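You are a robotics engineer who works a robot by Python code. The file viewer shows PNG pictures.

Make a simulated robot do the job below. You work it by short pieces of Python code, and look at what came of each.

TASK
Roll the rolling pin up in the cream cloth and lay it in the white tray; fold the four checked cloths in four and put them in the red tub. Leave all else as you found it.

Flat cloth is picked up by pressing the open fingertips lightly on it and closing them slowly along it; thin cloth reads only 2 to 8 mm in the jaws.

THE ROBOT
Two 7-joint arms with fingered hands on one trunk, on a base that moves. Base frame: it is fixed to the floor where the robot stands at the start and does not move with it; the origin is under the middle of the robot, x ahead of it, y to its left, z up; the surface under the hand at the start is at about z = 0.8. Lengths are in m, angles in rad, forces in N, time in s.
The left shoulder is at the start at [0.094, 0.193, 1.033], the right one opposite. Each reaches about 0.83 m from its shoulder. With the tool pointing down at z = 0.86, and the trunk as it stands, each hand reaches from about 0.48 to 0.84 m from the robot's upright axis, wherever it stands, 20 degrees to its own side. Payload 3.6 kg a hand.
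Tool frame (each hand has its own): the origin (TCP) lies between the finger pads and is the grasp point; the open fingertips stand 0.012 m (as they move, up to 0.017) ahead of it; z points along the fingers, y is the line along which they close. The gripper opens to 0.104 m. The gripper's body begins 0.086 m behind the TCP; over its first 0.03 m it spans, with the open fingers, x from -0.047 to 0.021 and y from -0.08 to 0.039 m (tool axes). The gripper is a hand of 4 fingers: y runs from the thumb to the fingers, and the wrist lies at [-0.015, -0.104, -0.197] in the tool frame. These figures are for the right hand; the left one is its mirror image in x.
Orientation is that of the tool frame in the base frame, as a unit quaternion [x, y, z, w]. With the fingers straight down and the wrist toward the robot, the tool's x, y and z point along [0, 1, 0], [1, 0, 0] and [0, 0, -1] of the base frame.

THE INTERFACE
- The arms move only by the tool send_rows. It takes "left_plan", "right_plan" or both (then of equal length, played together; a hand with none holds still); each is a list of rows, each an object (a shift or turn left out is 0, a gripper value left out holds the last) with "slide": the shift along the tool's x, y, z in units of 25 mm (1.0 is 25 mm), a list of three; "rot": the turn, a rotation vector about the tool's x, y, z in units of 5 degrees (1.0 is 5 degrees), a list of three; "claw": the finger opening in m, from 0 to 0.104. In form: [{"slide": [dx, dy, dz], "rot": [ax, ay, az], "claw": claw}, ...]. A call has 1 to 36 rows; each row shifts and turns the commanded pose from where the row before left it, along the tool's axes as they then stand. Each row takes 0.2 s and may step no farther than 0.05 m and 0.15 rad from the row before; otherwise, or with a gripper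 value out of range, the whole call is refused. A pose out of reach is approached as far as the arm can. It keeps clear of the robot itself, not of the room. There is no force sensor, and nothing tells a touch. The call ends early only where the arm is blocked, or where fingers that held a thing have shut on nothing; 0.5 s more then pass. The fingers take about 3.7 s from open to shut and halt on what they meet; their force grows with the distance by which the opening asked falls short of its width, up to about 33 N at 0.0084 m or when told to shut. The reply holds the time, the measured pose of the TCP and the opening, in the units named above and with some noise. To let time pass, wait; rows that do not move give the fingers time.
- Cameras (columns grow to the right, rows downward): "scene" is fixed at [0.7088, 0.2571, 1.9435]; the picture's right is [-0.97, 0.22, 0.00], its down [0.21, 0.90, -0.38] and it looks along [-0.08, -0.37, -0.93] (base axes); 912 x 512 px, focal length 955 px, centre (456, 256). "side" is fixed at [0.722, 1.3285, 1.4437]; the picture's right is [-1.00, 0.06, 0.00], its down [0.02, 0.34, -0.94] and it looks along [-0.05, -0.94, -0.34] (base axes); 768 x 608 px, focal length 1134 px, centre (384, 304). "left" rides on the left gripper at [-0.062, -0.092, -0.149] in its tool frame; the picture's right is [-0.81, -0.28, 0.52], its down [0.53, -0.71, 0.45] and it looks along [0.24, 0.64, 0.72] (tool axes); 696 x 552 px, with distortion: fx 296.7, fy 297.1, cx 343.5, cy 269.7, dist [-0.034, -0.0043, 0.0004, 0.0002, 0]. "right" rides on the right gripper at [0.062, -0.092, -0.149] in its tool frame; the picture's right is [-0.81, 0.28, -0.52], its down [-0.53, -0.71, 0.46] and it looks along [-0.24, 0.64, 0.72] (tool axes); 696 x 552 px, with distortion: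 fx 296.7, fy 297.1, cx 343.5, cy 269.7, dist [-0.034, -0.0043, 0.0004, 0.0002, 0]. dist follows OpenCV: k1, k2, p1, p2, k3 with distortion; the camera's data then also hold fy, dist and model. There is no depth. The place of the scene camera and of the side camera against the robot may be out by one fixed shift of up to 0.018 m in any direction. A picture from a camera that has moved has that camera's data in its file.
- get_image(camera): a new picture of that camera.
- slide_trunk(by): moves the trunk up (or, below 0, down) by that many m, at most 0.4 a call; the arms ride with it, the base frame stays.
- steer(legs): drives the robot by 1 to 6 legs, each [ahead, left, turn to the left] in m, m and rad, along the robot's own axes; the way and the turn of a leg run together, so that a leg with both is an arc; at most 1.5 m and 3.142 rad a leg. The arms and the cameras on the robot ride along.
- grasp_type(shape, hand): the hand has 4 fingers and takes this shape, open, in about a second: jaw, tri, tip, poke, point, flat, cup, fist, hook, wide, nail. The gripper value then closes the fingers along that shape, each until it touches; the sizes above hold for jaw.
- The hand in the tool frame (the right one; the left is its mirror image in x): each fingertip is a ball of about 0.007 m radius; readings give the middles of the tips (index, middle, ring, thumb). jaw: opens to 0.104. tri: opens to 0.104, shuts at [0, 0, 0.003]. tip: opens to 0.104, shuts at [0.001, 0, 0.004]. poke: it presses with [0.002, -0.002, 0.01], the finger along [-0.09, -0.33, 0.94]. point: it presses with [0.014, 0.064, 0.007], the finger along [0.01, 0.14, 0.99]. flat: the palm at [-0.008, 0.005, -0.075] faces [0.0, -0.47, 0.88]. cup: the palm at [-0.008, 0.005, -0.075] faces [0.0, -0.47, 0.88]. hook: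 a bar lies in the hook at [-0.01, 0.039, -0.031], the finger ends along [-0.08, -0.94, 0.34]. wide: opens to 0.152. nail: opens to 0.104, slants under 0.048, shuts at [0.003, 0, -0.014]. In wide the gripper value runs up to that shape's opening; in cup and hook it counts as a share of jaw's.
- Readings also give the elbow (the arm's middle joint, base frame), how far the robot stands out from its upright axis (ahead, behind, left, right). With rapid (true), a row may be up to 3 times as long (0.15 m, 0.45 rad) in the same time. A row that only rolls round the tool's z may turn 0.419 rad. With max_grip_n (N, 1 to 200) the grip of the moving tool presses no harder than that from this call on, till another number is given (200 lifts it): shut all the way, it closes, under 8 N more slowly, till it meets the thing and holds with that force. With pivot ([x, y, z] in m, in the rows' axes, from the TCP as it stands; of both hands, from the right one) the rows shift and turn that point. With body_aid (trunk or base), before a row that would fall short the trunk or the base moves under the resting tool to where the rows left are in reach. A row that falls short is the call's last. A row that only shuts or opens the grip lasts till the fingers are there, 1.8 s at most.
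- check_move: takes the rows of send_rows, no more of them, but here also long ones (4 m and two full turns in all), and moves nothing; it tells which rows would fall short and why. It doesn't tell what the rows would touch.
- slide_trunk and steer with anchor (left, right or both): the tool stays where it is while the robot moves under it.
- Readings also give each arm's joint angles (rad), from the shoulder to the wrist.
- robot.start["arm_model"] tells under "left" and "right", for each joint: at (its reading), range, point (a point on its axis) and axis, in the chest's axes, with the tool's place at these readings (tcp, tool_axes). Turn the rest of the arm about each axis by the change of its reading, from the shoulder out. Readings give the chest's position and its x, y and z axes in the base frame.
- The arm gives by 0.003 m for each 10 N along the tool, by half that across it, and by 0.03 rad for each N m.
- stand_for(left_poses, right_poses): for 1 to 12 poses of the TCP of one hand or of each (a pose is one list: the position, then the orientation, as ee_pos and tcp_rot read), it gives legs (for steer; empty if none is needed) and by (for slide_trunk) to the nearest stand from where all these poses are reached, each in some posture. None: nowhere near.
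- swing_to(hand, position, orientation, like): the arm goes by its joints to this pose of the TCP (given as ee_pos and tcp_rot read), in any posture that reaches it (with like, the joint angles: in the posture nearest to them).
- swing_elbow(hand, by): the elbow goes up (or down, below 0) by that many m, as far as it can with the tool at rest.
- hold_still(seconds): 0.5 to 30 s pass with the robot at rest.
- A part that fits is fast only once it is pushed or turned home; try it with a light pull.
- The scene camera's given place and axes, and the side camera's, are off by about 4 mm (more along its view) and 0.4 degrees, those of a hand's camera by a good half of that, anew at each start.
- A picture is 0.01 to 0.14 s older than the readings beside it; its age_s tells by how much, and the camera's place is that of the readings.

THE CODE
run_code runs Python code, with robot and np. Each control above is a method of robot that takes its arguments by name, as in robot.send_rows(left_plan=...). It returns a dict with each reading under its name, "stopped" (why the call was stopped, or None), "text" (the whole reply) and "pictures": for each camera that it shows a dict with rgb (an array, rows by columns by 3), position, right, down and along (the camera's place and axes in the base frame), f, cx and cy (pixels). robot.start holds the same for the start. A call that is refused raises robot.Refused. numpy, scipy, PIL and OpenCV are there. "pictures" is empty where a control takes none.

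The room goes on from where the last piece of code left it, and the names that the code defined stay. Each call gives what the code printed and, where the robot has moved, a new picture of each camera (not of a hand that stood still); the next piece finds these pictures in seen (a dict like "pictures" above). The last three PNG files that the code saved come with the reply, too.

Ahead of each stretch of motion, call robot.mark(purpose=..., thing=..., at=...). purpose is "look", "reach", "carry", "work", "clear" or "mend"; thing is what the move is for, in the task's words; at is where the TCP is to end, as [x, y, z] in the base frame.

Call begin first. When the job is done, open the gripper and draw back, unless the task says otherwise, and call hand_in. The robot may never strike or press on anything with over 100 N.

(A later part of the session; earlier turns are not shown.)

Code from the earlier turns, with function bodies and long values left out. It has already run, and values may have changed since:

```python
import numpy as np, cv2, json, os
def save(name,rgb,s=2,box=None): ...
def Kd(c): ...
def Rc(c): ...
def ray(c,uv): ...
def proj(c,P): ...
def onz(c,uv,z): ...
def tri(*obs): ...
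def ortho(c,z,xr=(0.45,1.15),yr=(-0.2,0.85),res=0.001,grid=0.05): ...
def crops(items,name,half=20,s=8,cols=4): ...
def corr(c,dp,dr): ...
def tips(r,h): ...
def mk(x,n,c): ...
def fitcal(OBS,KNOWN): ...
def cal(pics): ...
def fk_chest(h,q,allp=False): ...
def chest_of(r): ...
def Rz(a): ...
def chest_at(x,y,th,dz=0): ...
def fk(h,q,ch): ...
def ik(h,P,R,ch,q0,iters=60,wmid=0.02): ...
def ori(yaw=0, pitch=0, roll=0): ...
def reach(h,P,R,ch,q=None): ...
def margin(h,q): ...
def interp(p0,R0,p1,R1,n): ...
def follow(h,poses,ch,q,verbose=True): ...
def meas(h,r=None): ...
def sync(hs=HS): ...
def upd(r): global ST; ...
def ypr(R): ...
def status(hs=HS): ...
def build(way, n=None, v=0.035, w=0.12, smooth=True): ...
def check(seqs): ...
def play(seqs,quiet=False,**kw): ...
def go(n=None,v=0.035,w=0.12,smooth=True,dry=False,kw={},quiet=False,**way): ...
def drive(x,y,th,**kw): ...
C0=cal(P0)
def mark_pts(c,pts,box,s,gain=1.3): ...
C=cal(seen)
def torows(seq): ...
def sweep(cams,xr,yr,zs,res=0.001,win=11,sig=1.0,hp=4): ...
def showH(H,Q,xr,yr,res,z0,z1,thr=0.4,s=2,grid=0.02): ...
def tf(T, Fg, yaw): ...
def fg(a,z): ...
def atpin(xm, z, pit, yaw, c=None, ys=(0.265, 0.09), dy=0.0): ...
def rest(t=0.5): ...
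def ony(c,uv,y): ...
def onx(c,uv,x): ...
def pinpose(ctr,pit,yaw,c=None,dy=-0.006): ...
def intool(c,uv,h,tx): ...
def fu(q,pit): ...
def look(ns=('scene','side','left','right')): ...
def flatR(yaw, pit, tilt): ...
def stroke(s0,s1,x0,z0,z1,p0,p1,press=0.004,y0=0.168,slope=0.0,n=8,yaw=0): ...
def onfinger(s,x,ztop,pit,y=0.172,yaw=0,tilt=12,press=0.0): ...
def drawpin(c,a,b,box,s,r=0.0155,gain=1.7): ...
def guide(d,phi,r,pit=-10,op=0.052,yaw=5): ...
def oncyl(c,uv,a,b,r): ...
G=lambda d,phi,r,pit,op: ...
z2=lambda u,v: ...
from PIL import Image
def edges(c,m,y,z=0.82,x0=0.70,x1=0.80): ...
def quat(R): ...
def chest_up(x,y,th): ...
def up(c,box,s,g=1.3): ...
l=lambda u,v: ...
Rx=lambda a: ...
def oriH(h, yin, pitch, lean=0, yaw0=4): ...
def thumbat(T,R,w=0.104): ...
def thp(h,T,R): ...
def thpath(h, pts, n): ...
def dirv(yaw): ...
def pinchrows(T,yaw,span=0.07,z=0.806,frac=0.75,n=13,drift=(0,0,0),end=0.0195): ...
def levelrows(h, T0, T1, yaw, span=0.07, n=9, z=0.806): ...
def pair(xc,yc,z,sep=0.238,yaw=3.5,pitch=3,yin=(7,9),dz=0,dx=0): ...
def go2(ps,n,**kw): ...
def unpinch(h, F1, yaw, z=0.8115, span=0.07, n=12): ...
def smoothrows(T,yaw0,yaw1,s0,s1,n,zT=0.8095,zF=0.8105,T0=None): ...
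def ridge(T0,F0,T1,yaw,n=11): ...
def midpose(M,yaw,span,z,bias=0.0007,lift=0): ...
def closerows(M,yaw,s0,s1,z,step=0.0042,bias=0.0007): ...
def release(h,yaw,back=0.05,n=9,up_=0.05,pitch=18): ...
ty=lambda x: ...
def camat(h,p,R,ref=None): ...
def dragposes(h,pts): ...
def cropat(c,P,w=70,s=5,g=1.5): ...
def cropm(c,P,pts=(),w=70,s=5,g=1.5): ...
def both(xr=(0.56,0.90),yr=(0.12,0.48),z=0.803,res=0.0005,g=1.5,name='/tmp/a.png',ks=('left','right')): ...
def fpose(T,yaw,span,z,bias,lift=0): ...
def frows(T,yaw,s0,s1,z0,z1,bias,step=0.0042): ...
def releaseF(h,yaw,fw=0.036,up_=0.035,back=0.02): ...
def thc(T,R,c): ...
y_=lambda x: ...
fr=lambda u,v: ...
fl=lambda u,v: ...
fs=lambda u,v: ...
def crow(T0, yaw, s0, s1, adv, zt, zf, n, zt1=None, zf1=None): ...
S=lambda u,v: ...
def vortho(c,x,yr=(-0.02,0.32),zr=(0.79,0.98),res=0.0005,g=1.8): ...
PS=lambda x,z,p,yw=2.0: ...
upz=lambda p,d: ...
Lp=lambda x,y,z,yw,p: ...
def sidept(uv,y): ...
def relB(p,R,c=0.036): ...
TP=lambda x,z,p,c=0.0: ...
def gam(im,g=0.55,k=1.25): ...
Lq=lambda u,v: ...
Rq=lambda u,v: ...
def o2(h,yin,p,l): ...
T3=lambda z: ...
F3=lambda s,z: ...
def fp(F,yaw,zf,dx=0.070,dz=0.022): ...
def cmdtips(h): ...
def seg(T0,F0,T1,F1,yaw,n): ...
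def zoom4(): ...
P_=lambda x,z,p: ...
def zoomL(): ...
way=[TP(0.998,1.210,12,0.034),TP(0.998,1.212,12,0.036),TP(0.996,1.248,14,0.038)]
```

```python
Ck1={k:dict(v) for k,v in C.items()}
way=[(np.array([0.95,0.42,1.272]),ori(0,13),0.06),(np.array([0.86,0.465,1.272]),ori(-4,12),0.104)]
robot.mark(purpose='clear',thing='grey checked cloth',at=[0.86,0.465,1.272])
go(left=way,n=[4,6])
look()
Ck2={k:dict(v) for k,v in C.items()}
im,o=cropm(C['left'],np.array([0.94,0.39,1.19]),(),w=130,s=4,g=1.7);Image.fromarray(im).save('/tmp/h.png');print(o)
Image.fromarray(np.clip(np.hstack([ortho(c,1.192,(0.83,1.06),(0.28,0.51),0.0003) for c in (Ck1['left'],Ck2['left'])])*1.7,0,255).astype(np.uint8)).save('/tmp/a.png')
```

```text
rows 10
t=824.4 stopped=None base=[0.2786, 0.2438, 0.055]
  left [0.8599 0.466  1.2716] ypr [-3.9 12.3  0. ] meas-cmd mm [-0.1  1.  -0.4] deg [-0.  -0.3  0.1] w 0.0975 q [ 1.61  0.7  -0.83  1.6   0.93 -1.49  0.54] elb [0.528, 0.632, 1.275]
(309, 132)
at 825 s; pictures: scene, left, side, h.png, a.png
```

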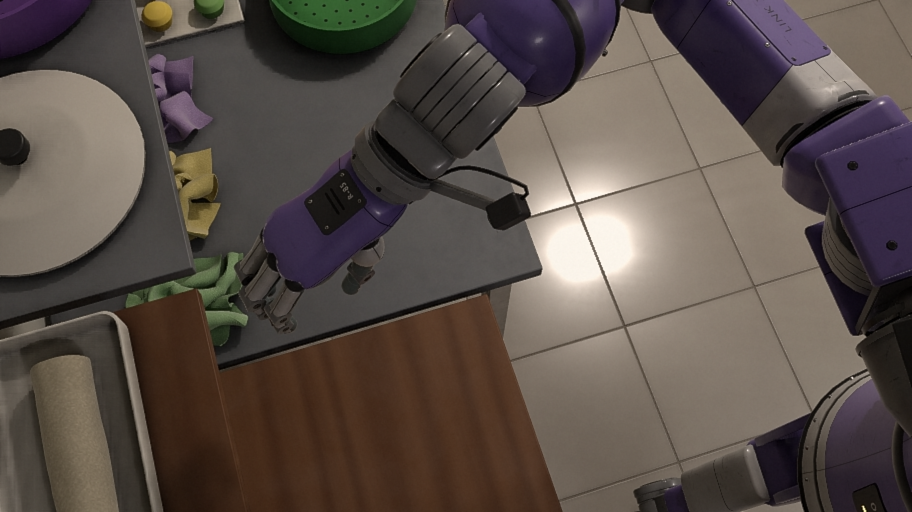

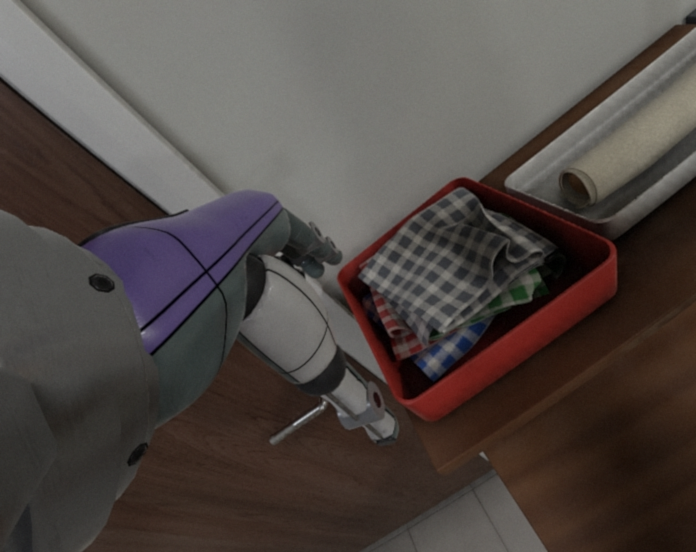

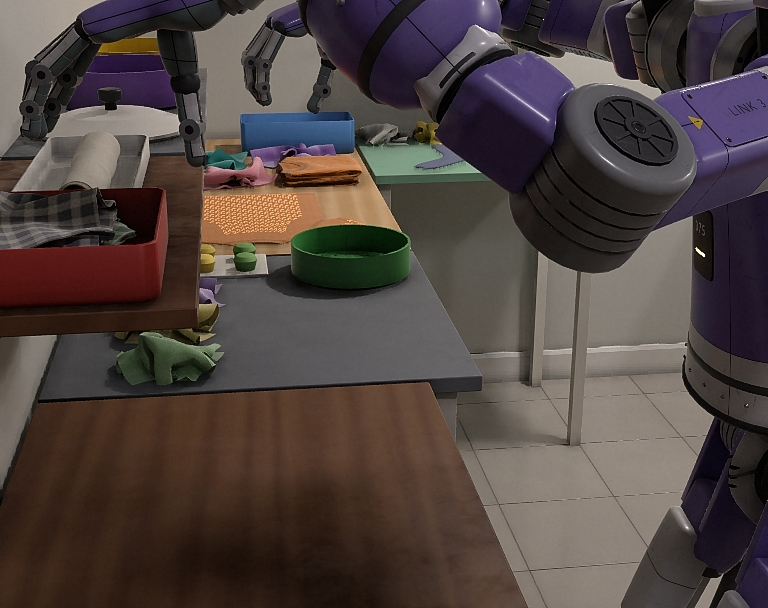

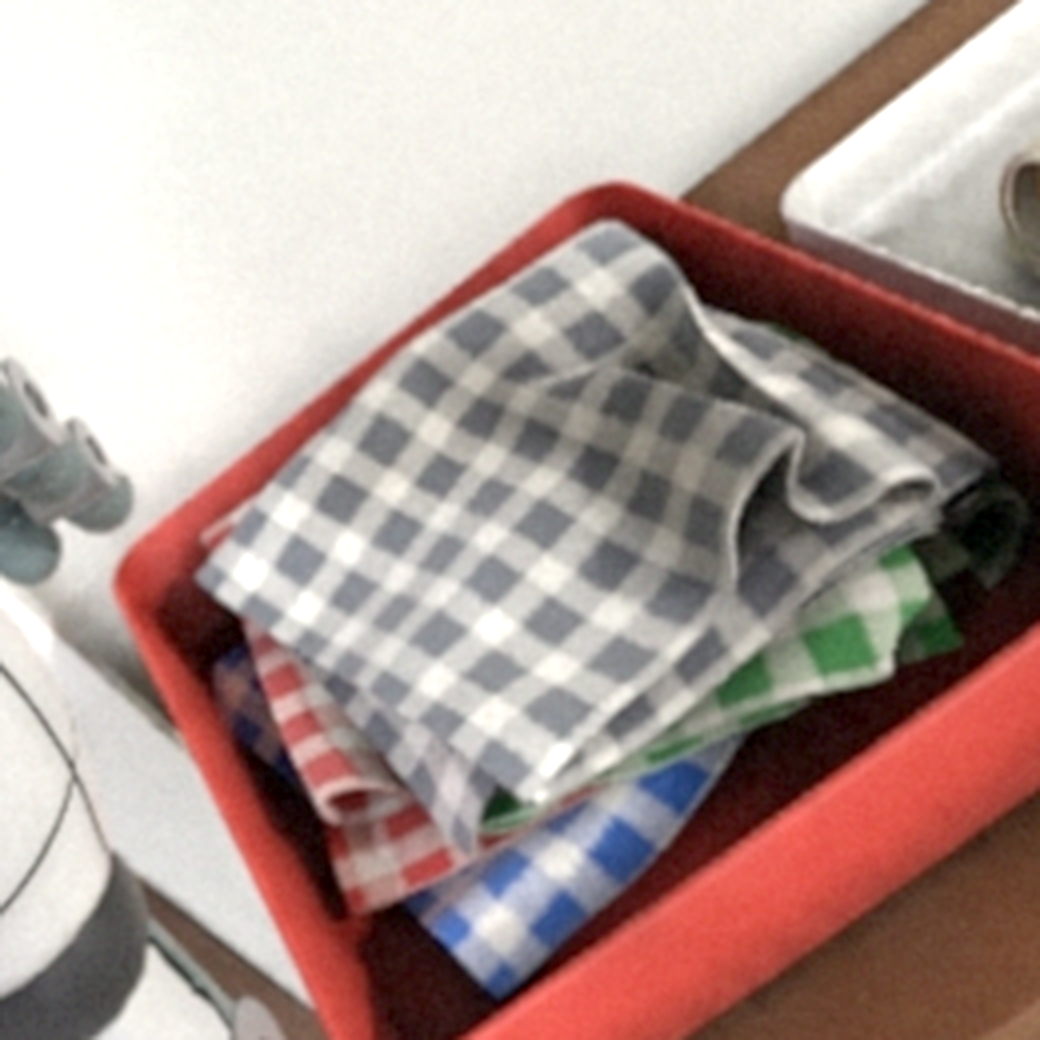

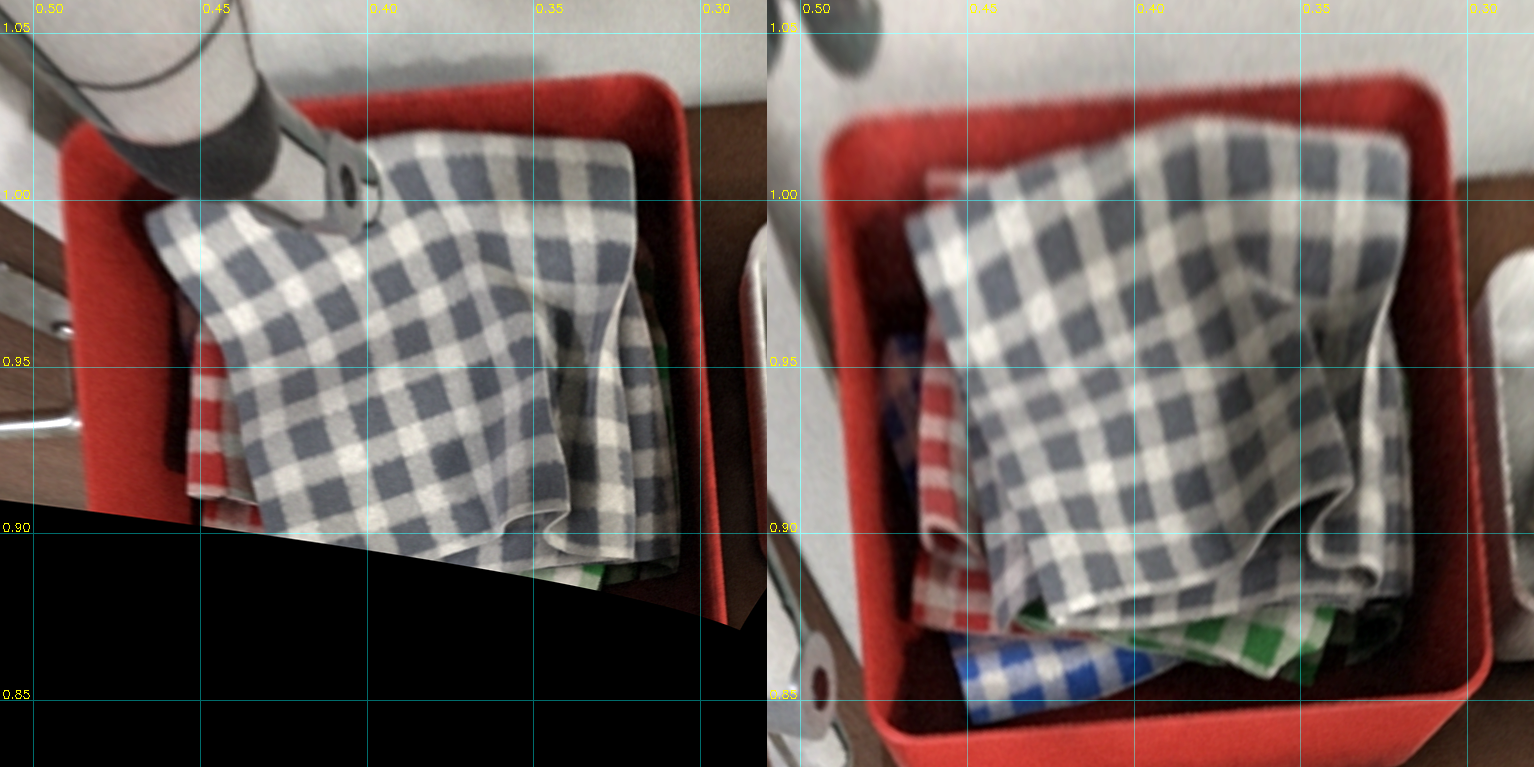

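```python
print(Ck1['left']['position'],Ck2['left']['position'])
def orth_raw(c,z,xr,yr,res):
    xs=np.arange(xr[1],xr[0],-res);ys=np.arange(yr[1],yr[0],-res)
    X,Y=np.meshgrid(xs,ys,indexing='ij');P=np.stack([X,Y,np.full_like(X,z)],-1).reshape(-1,3)
    uv=proj(c,P).astype(np.float32).reshape(len(xs),len(ys),2)
    g=cv2.cvtColor(c['rgb'],cv2.COLOR_RGB2GRAY).astype(np.float32)
    return cv2.remap(g,uv[...,0],uv[...,1],cv2.INTER_CUBIC,borderValue=0),xs,ys
xr,yr,res=(0.86,1.03),(0.30,0.48),0.001
zs=np.arange(1.170,1.2205,0.001);sc=[]
for z in zs:
    a,xs,ys=orth_raw(Ck1['left'],z,xr,yr,res);b,_,_=orth_raw(Ck2['left'],z,xr,yr,res)
    f=lambda m:cv2.GaussianBlur(m,(0,0),5)
    a0=a-f(a);b0=b-f(b);sc.append(f(a0*b0)/np.sqrt(f(a0*a0)*f(b0*b0)+1e-3))
sc=np.array(sc);zi=zs[sc.argmax(0)];cf=sc.max(0)
np.set_printoptions(linewidth=200)
print('y:',ys[::10].round(2))
for i in range(0,len(xs),10):
    print('%.2f'%xs[i],' '.join(('%3d'%round((zi[i,j]-1.0)*1000) if cf[i,j]>0.75 else '  .') for j in range(0,len(ys),10)))
u=lambda x,y:(309+x/4,132+y/4)
print('pleat top',tri((Ck2['left'],u(797,432)),(Ck1['left'],(200+940/3,200+872/3)),(C['side'],(585/6,120+407/6))))
print('valley',tri((Ck2['left'],u(815,518)),(Ck1['left'],(200+950/3,200+966/3))))
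print('right crease end',tri((Ck2['left'],u(934,487)),(Ck1['left'],(200+1128/3,200+950/3))))
print('rim back right',tri((Ck2['left'],u(612,183)),(Ck1['left'],(200+795/3,200+241/3))))
```

```text
[0.8743 0.3138 1.3704] [0.7331 0.4134 1.3981]
y: [0.48 0.47 0.46 0.45 0.44 0.43 0.42 0.41 0.4  0.39 0.38 0.37 0.36 0.35 0.34 0.33 0.32 0.31]
1.03 183   . 217   .   .   .   . 195 196 197 197 197 197 198 198 195   .   .
1.02   .   .   .   .   .   .   .   . 197 199 199 199 198 197 197 196 195   .
1.01   .   .   . 207 206   .   .   .   . 199 200 200 199 198 198 197 196 195
1.00   . 189 190 208 207   .   .   .   .   . 193   . 199 199 198 197 195   .
0.99   . 187 187 189   .   .   .   . 186 184 185 188 191 191 191 194 194 193
0.98   . 185 184 182 181 182 181 181 181 182 182 188 188 186 185 190 192 192
0.97   .   .   . 178 178 178 179 180 180 181 181 186 188   .   .   .   .   .
0.96   . 170   . 177 178 178 179 180 181 182 182 184 189   .   .   .   .   .
0.95   . 170   .   . 180 181 181 182 183 182 181 182 186   .   .   .   .   .
0.94   . 171 172   . 182 183 184 183 182 181 180 180   .   .   . 191   .   .
0.93 171 172 173 172   . 185 185 183 181 178 178 179   .   .   . 191   .   .
0.92   .   .   .   .   . 186 186 182 180 178 177 178   .   .   . 191   .   .
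0.91   .   .   .   .   .   . 186 183 180 178 177 178   .   .   . 188   .   .
0.90   .   .   .   .   .   .   .   .   .   . 177   .   .   .   . 188   .   .
0.89   .   .   .   .   .   .   .   .   .   .   .   .   .   .   .   .   .   .
0.88   .   .   .   .   .   .   .   .   .   .   .   .   .   .   .   .   .   .
0.87   .   .   .   .   .   .   .   .   .   .   .   .   .   .   .   .   .   .
0.86   .   .   .   .   .   .   .   .   .   .   .   .   .   .   .   .   .   .
pleat top (array([0.9053, 0.3385, 1.2034]), array([0.0009, 0.0008, 0.001 ]))
valley (array([0.8967, 0.3446, 1.1873]), array([0.0005, 0.0005]))
right crease end (array([0.8942, 0.3212, 1.1778]), array([0.0007, 0.0007]))
rim back right (array([1.034 , 0.3089, 1.1899]), array([0.0014, 0.0014]))
at 825 s; pictures: none, as the robot has not moved
```

```python
Lw=[(np.array([0.765,0.47,1.295]),ori(-2,14),0.104)]
Rw=[(np.array([0.715,-0.045,1.222]),ori(20,10),0.104)]
s=go(left=Lw,right=Rw,n=[11],dry=True)
robot.mark(purpose='clear',thing='red tub',at=[0.765,0.47,1.295])
go(left=Lw,right=Rw,n=[11],kw=dict(max_grip_n=200))
look()
Image.fromarray(np.vstack([C0['scene']['rgb'],C['scene']['rgb']])).save('/tmp/a.png')
Image.fromarray(np.hstack([C0['side']['rgb'],C['side']['rgb']])).save('/tmp/b.png')
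Image.fromarray(gam(C['left']['rgb'][20:420,296:696],0.65)).resize((1200,1200),Image.LANCZOS).save('/tmp/h.png')
```

```text
rows 11 every row is in reach
left fingertips at the last pose, as now bent (base frame): [[0.822, 0.463, 1.306], [0.822, 0.48, 1.305], [0.823, 0.496, 1.308], [0.707, 0.473, 1.279]]
right fingertips at the last pose, as now bent (base frame): [[0.741, -0.028, 1.223], [0.747, -0.044, 1.223], [0.753, -0.06, 1.227], [0.687, -0.055, 1.214]]
rows 11
t=827.2 stopped=None base=[0.2786, 0.2439, 0.055]
  left [0.7649 0.4712 1.2947] ypr [-1.9 14.2 -0. ] meas-cmd mm [-0.1  1.2 -0.3] deg [-0.  -0.2  0.1] w 0.1023 q [ 1.57  0.87 -0.72  2.    1.01 -1.66  0.74] elb [0.488, 0.673, 1.275]
  right [ 0.7156 -0.0437  1.2221] ypr [20.1 10.2 -0.3] meas-cmd mm [0.6 1.3 0.1] deg [-0.2 -0.3  0. ] w 0.1001 q [ 1.46  1.52 -0.89  2.14 -1.67  1.12 -2.77] elb [0.365, -0.257, 1.302]
at 827 s; pictures: scene, right, left, side, a.png, b.png, h.png
```

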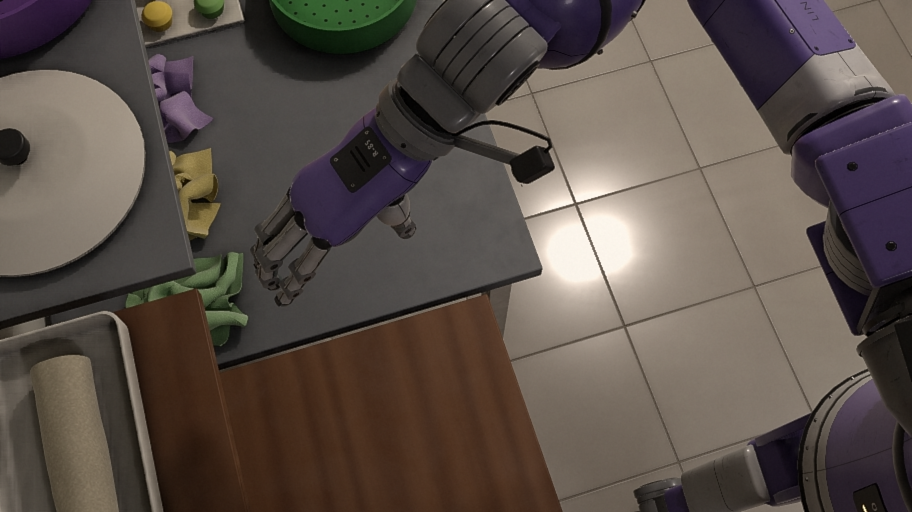

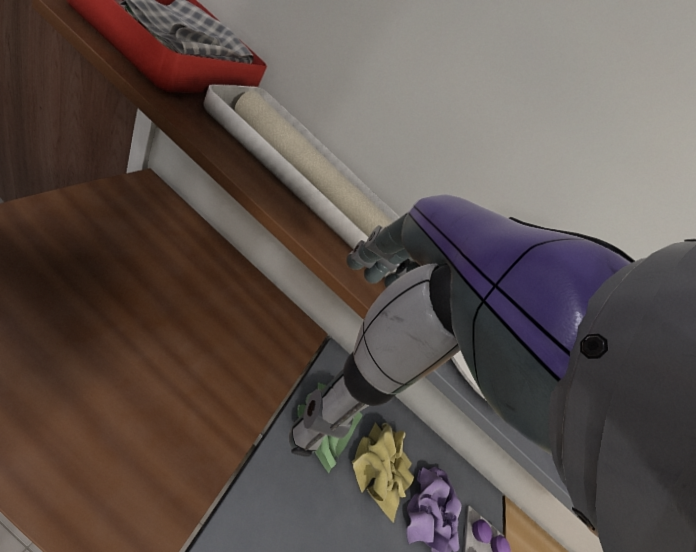

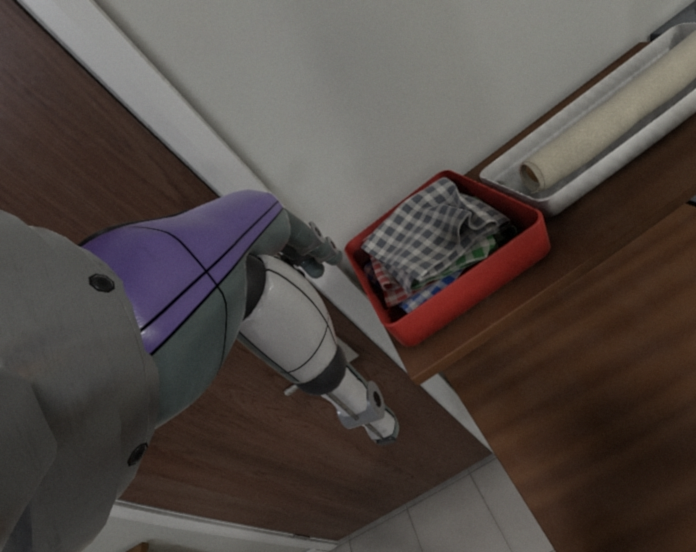

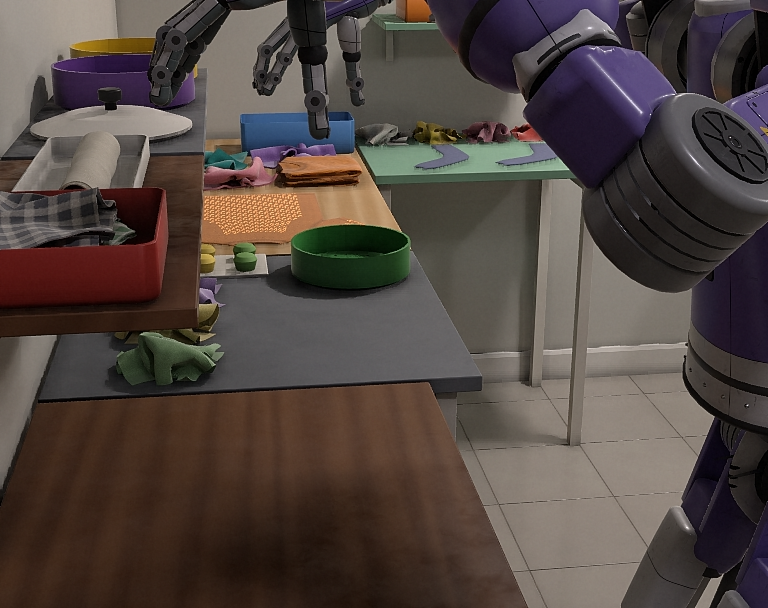

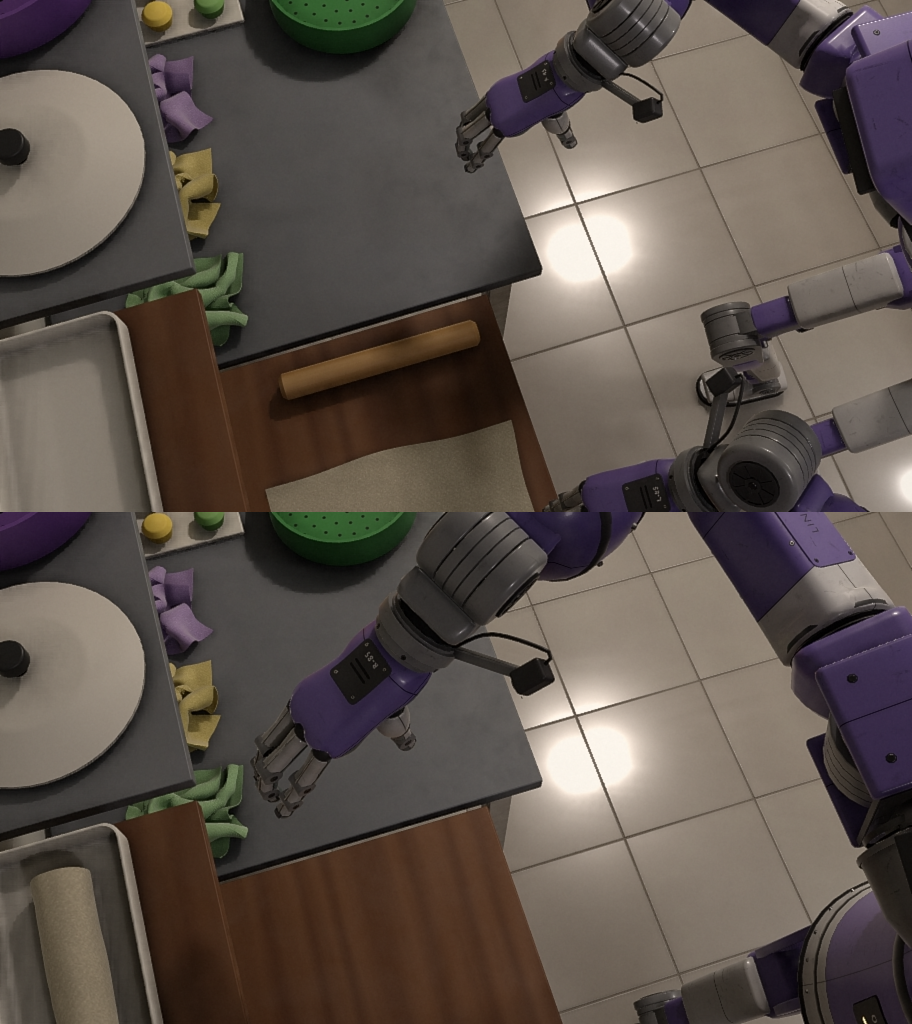

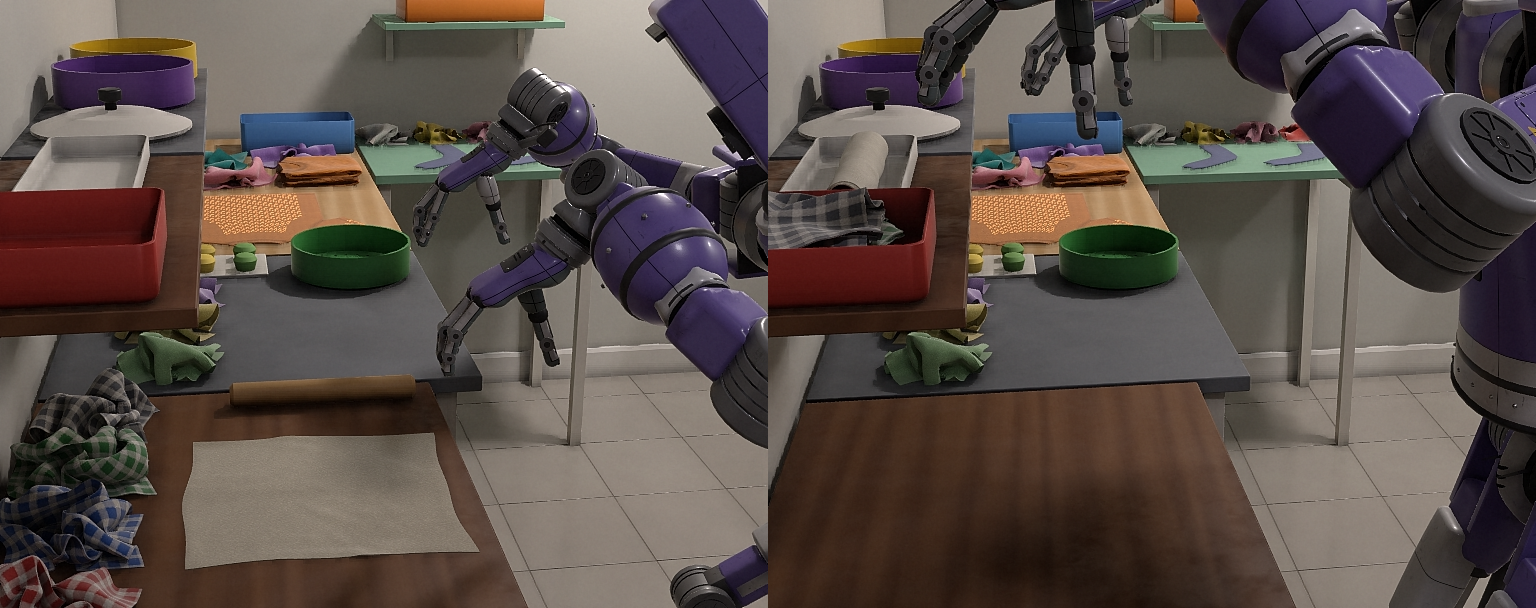

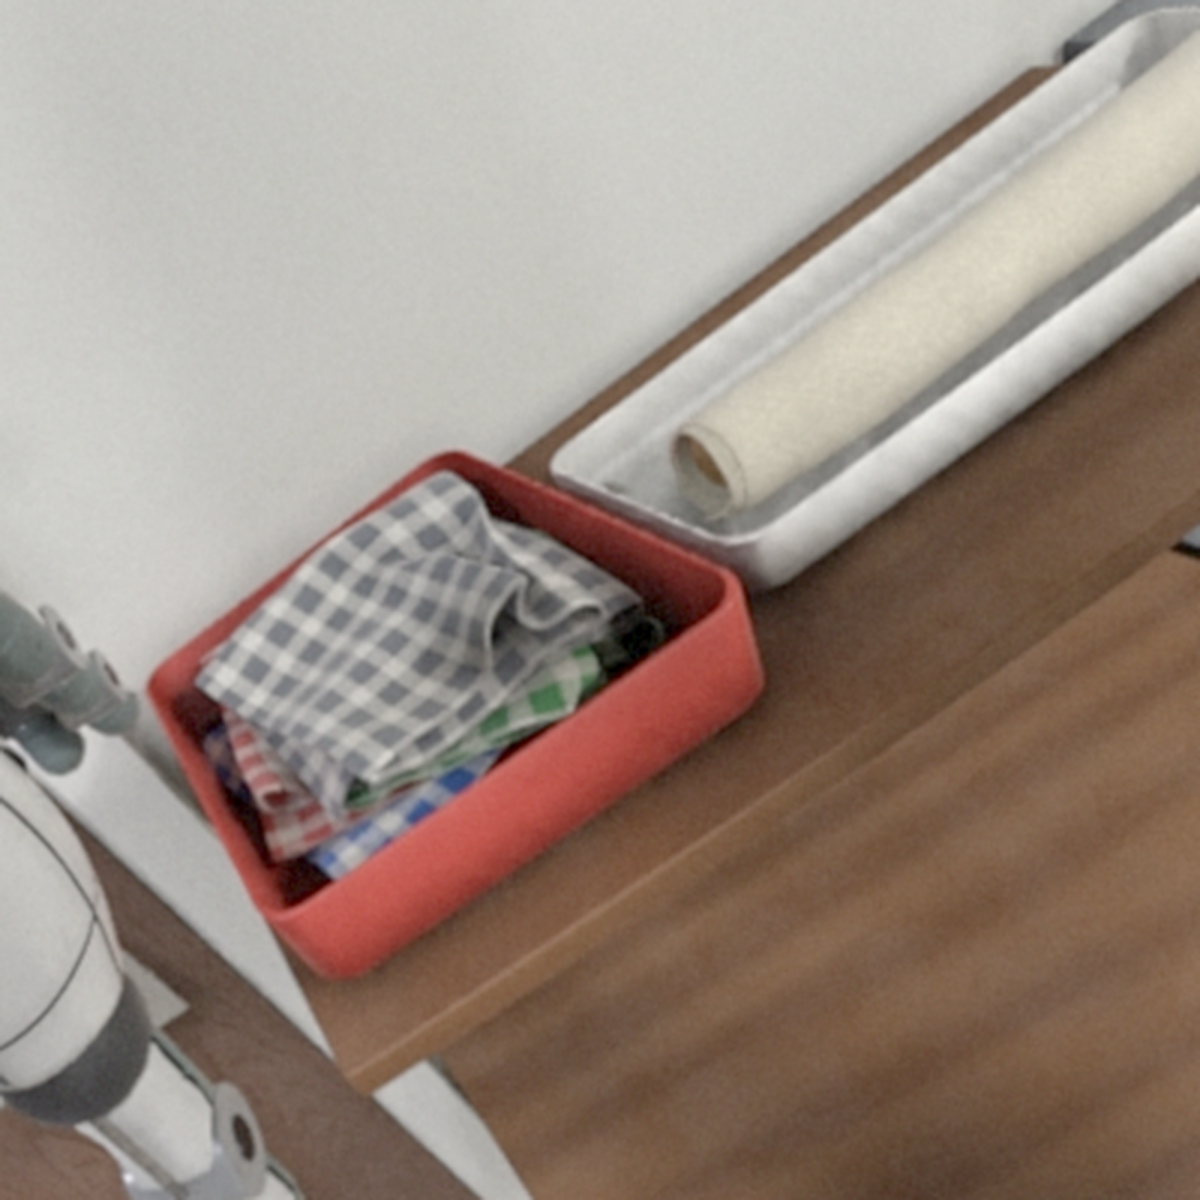

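Request:
hand_in()

```text
Handed in.
```

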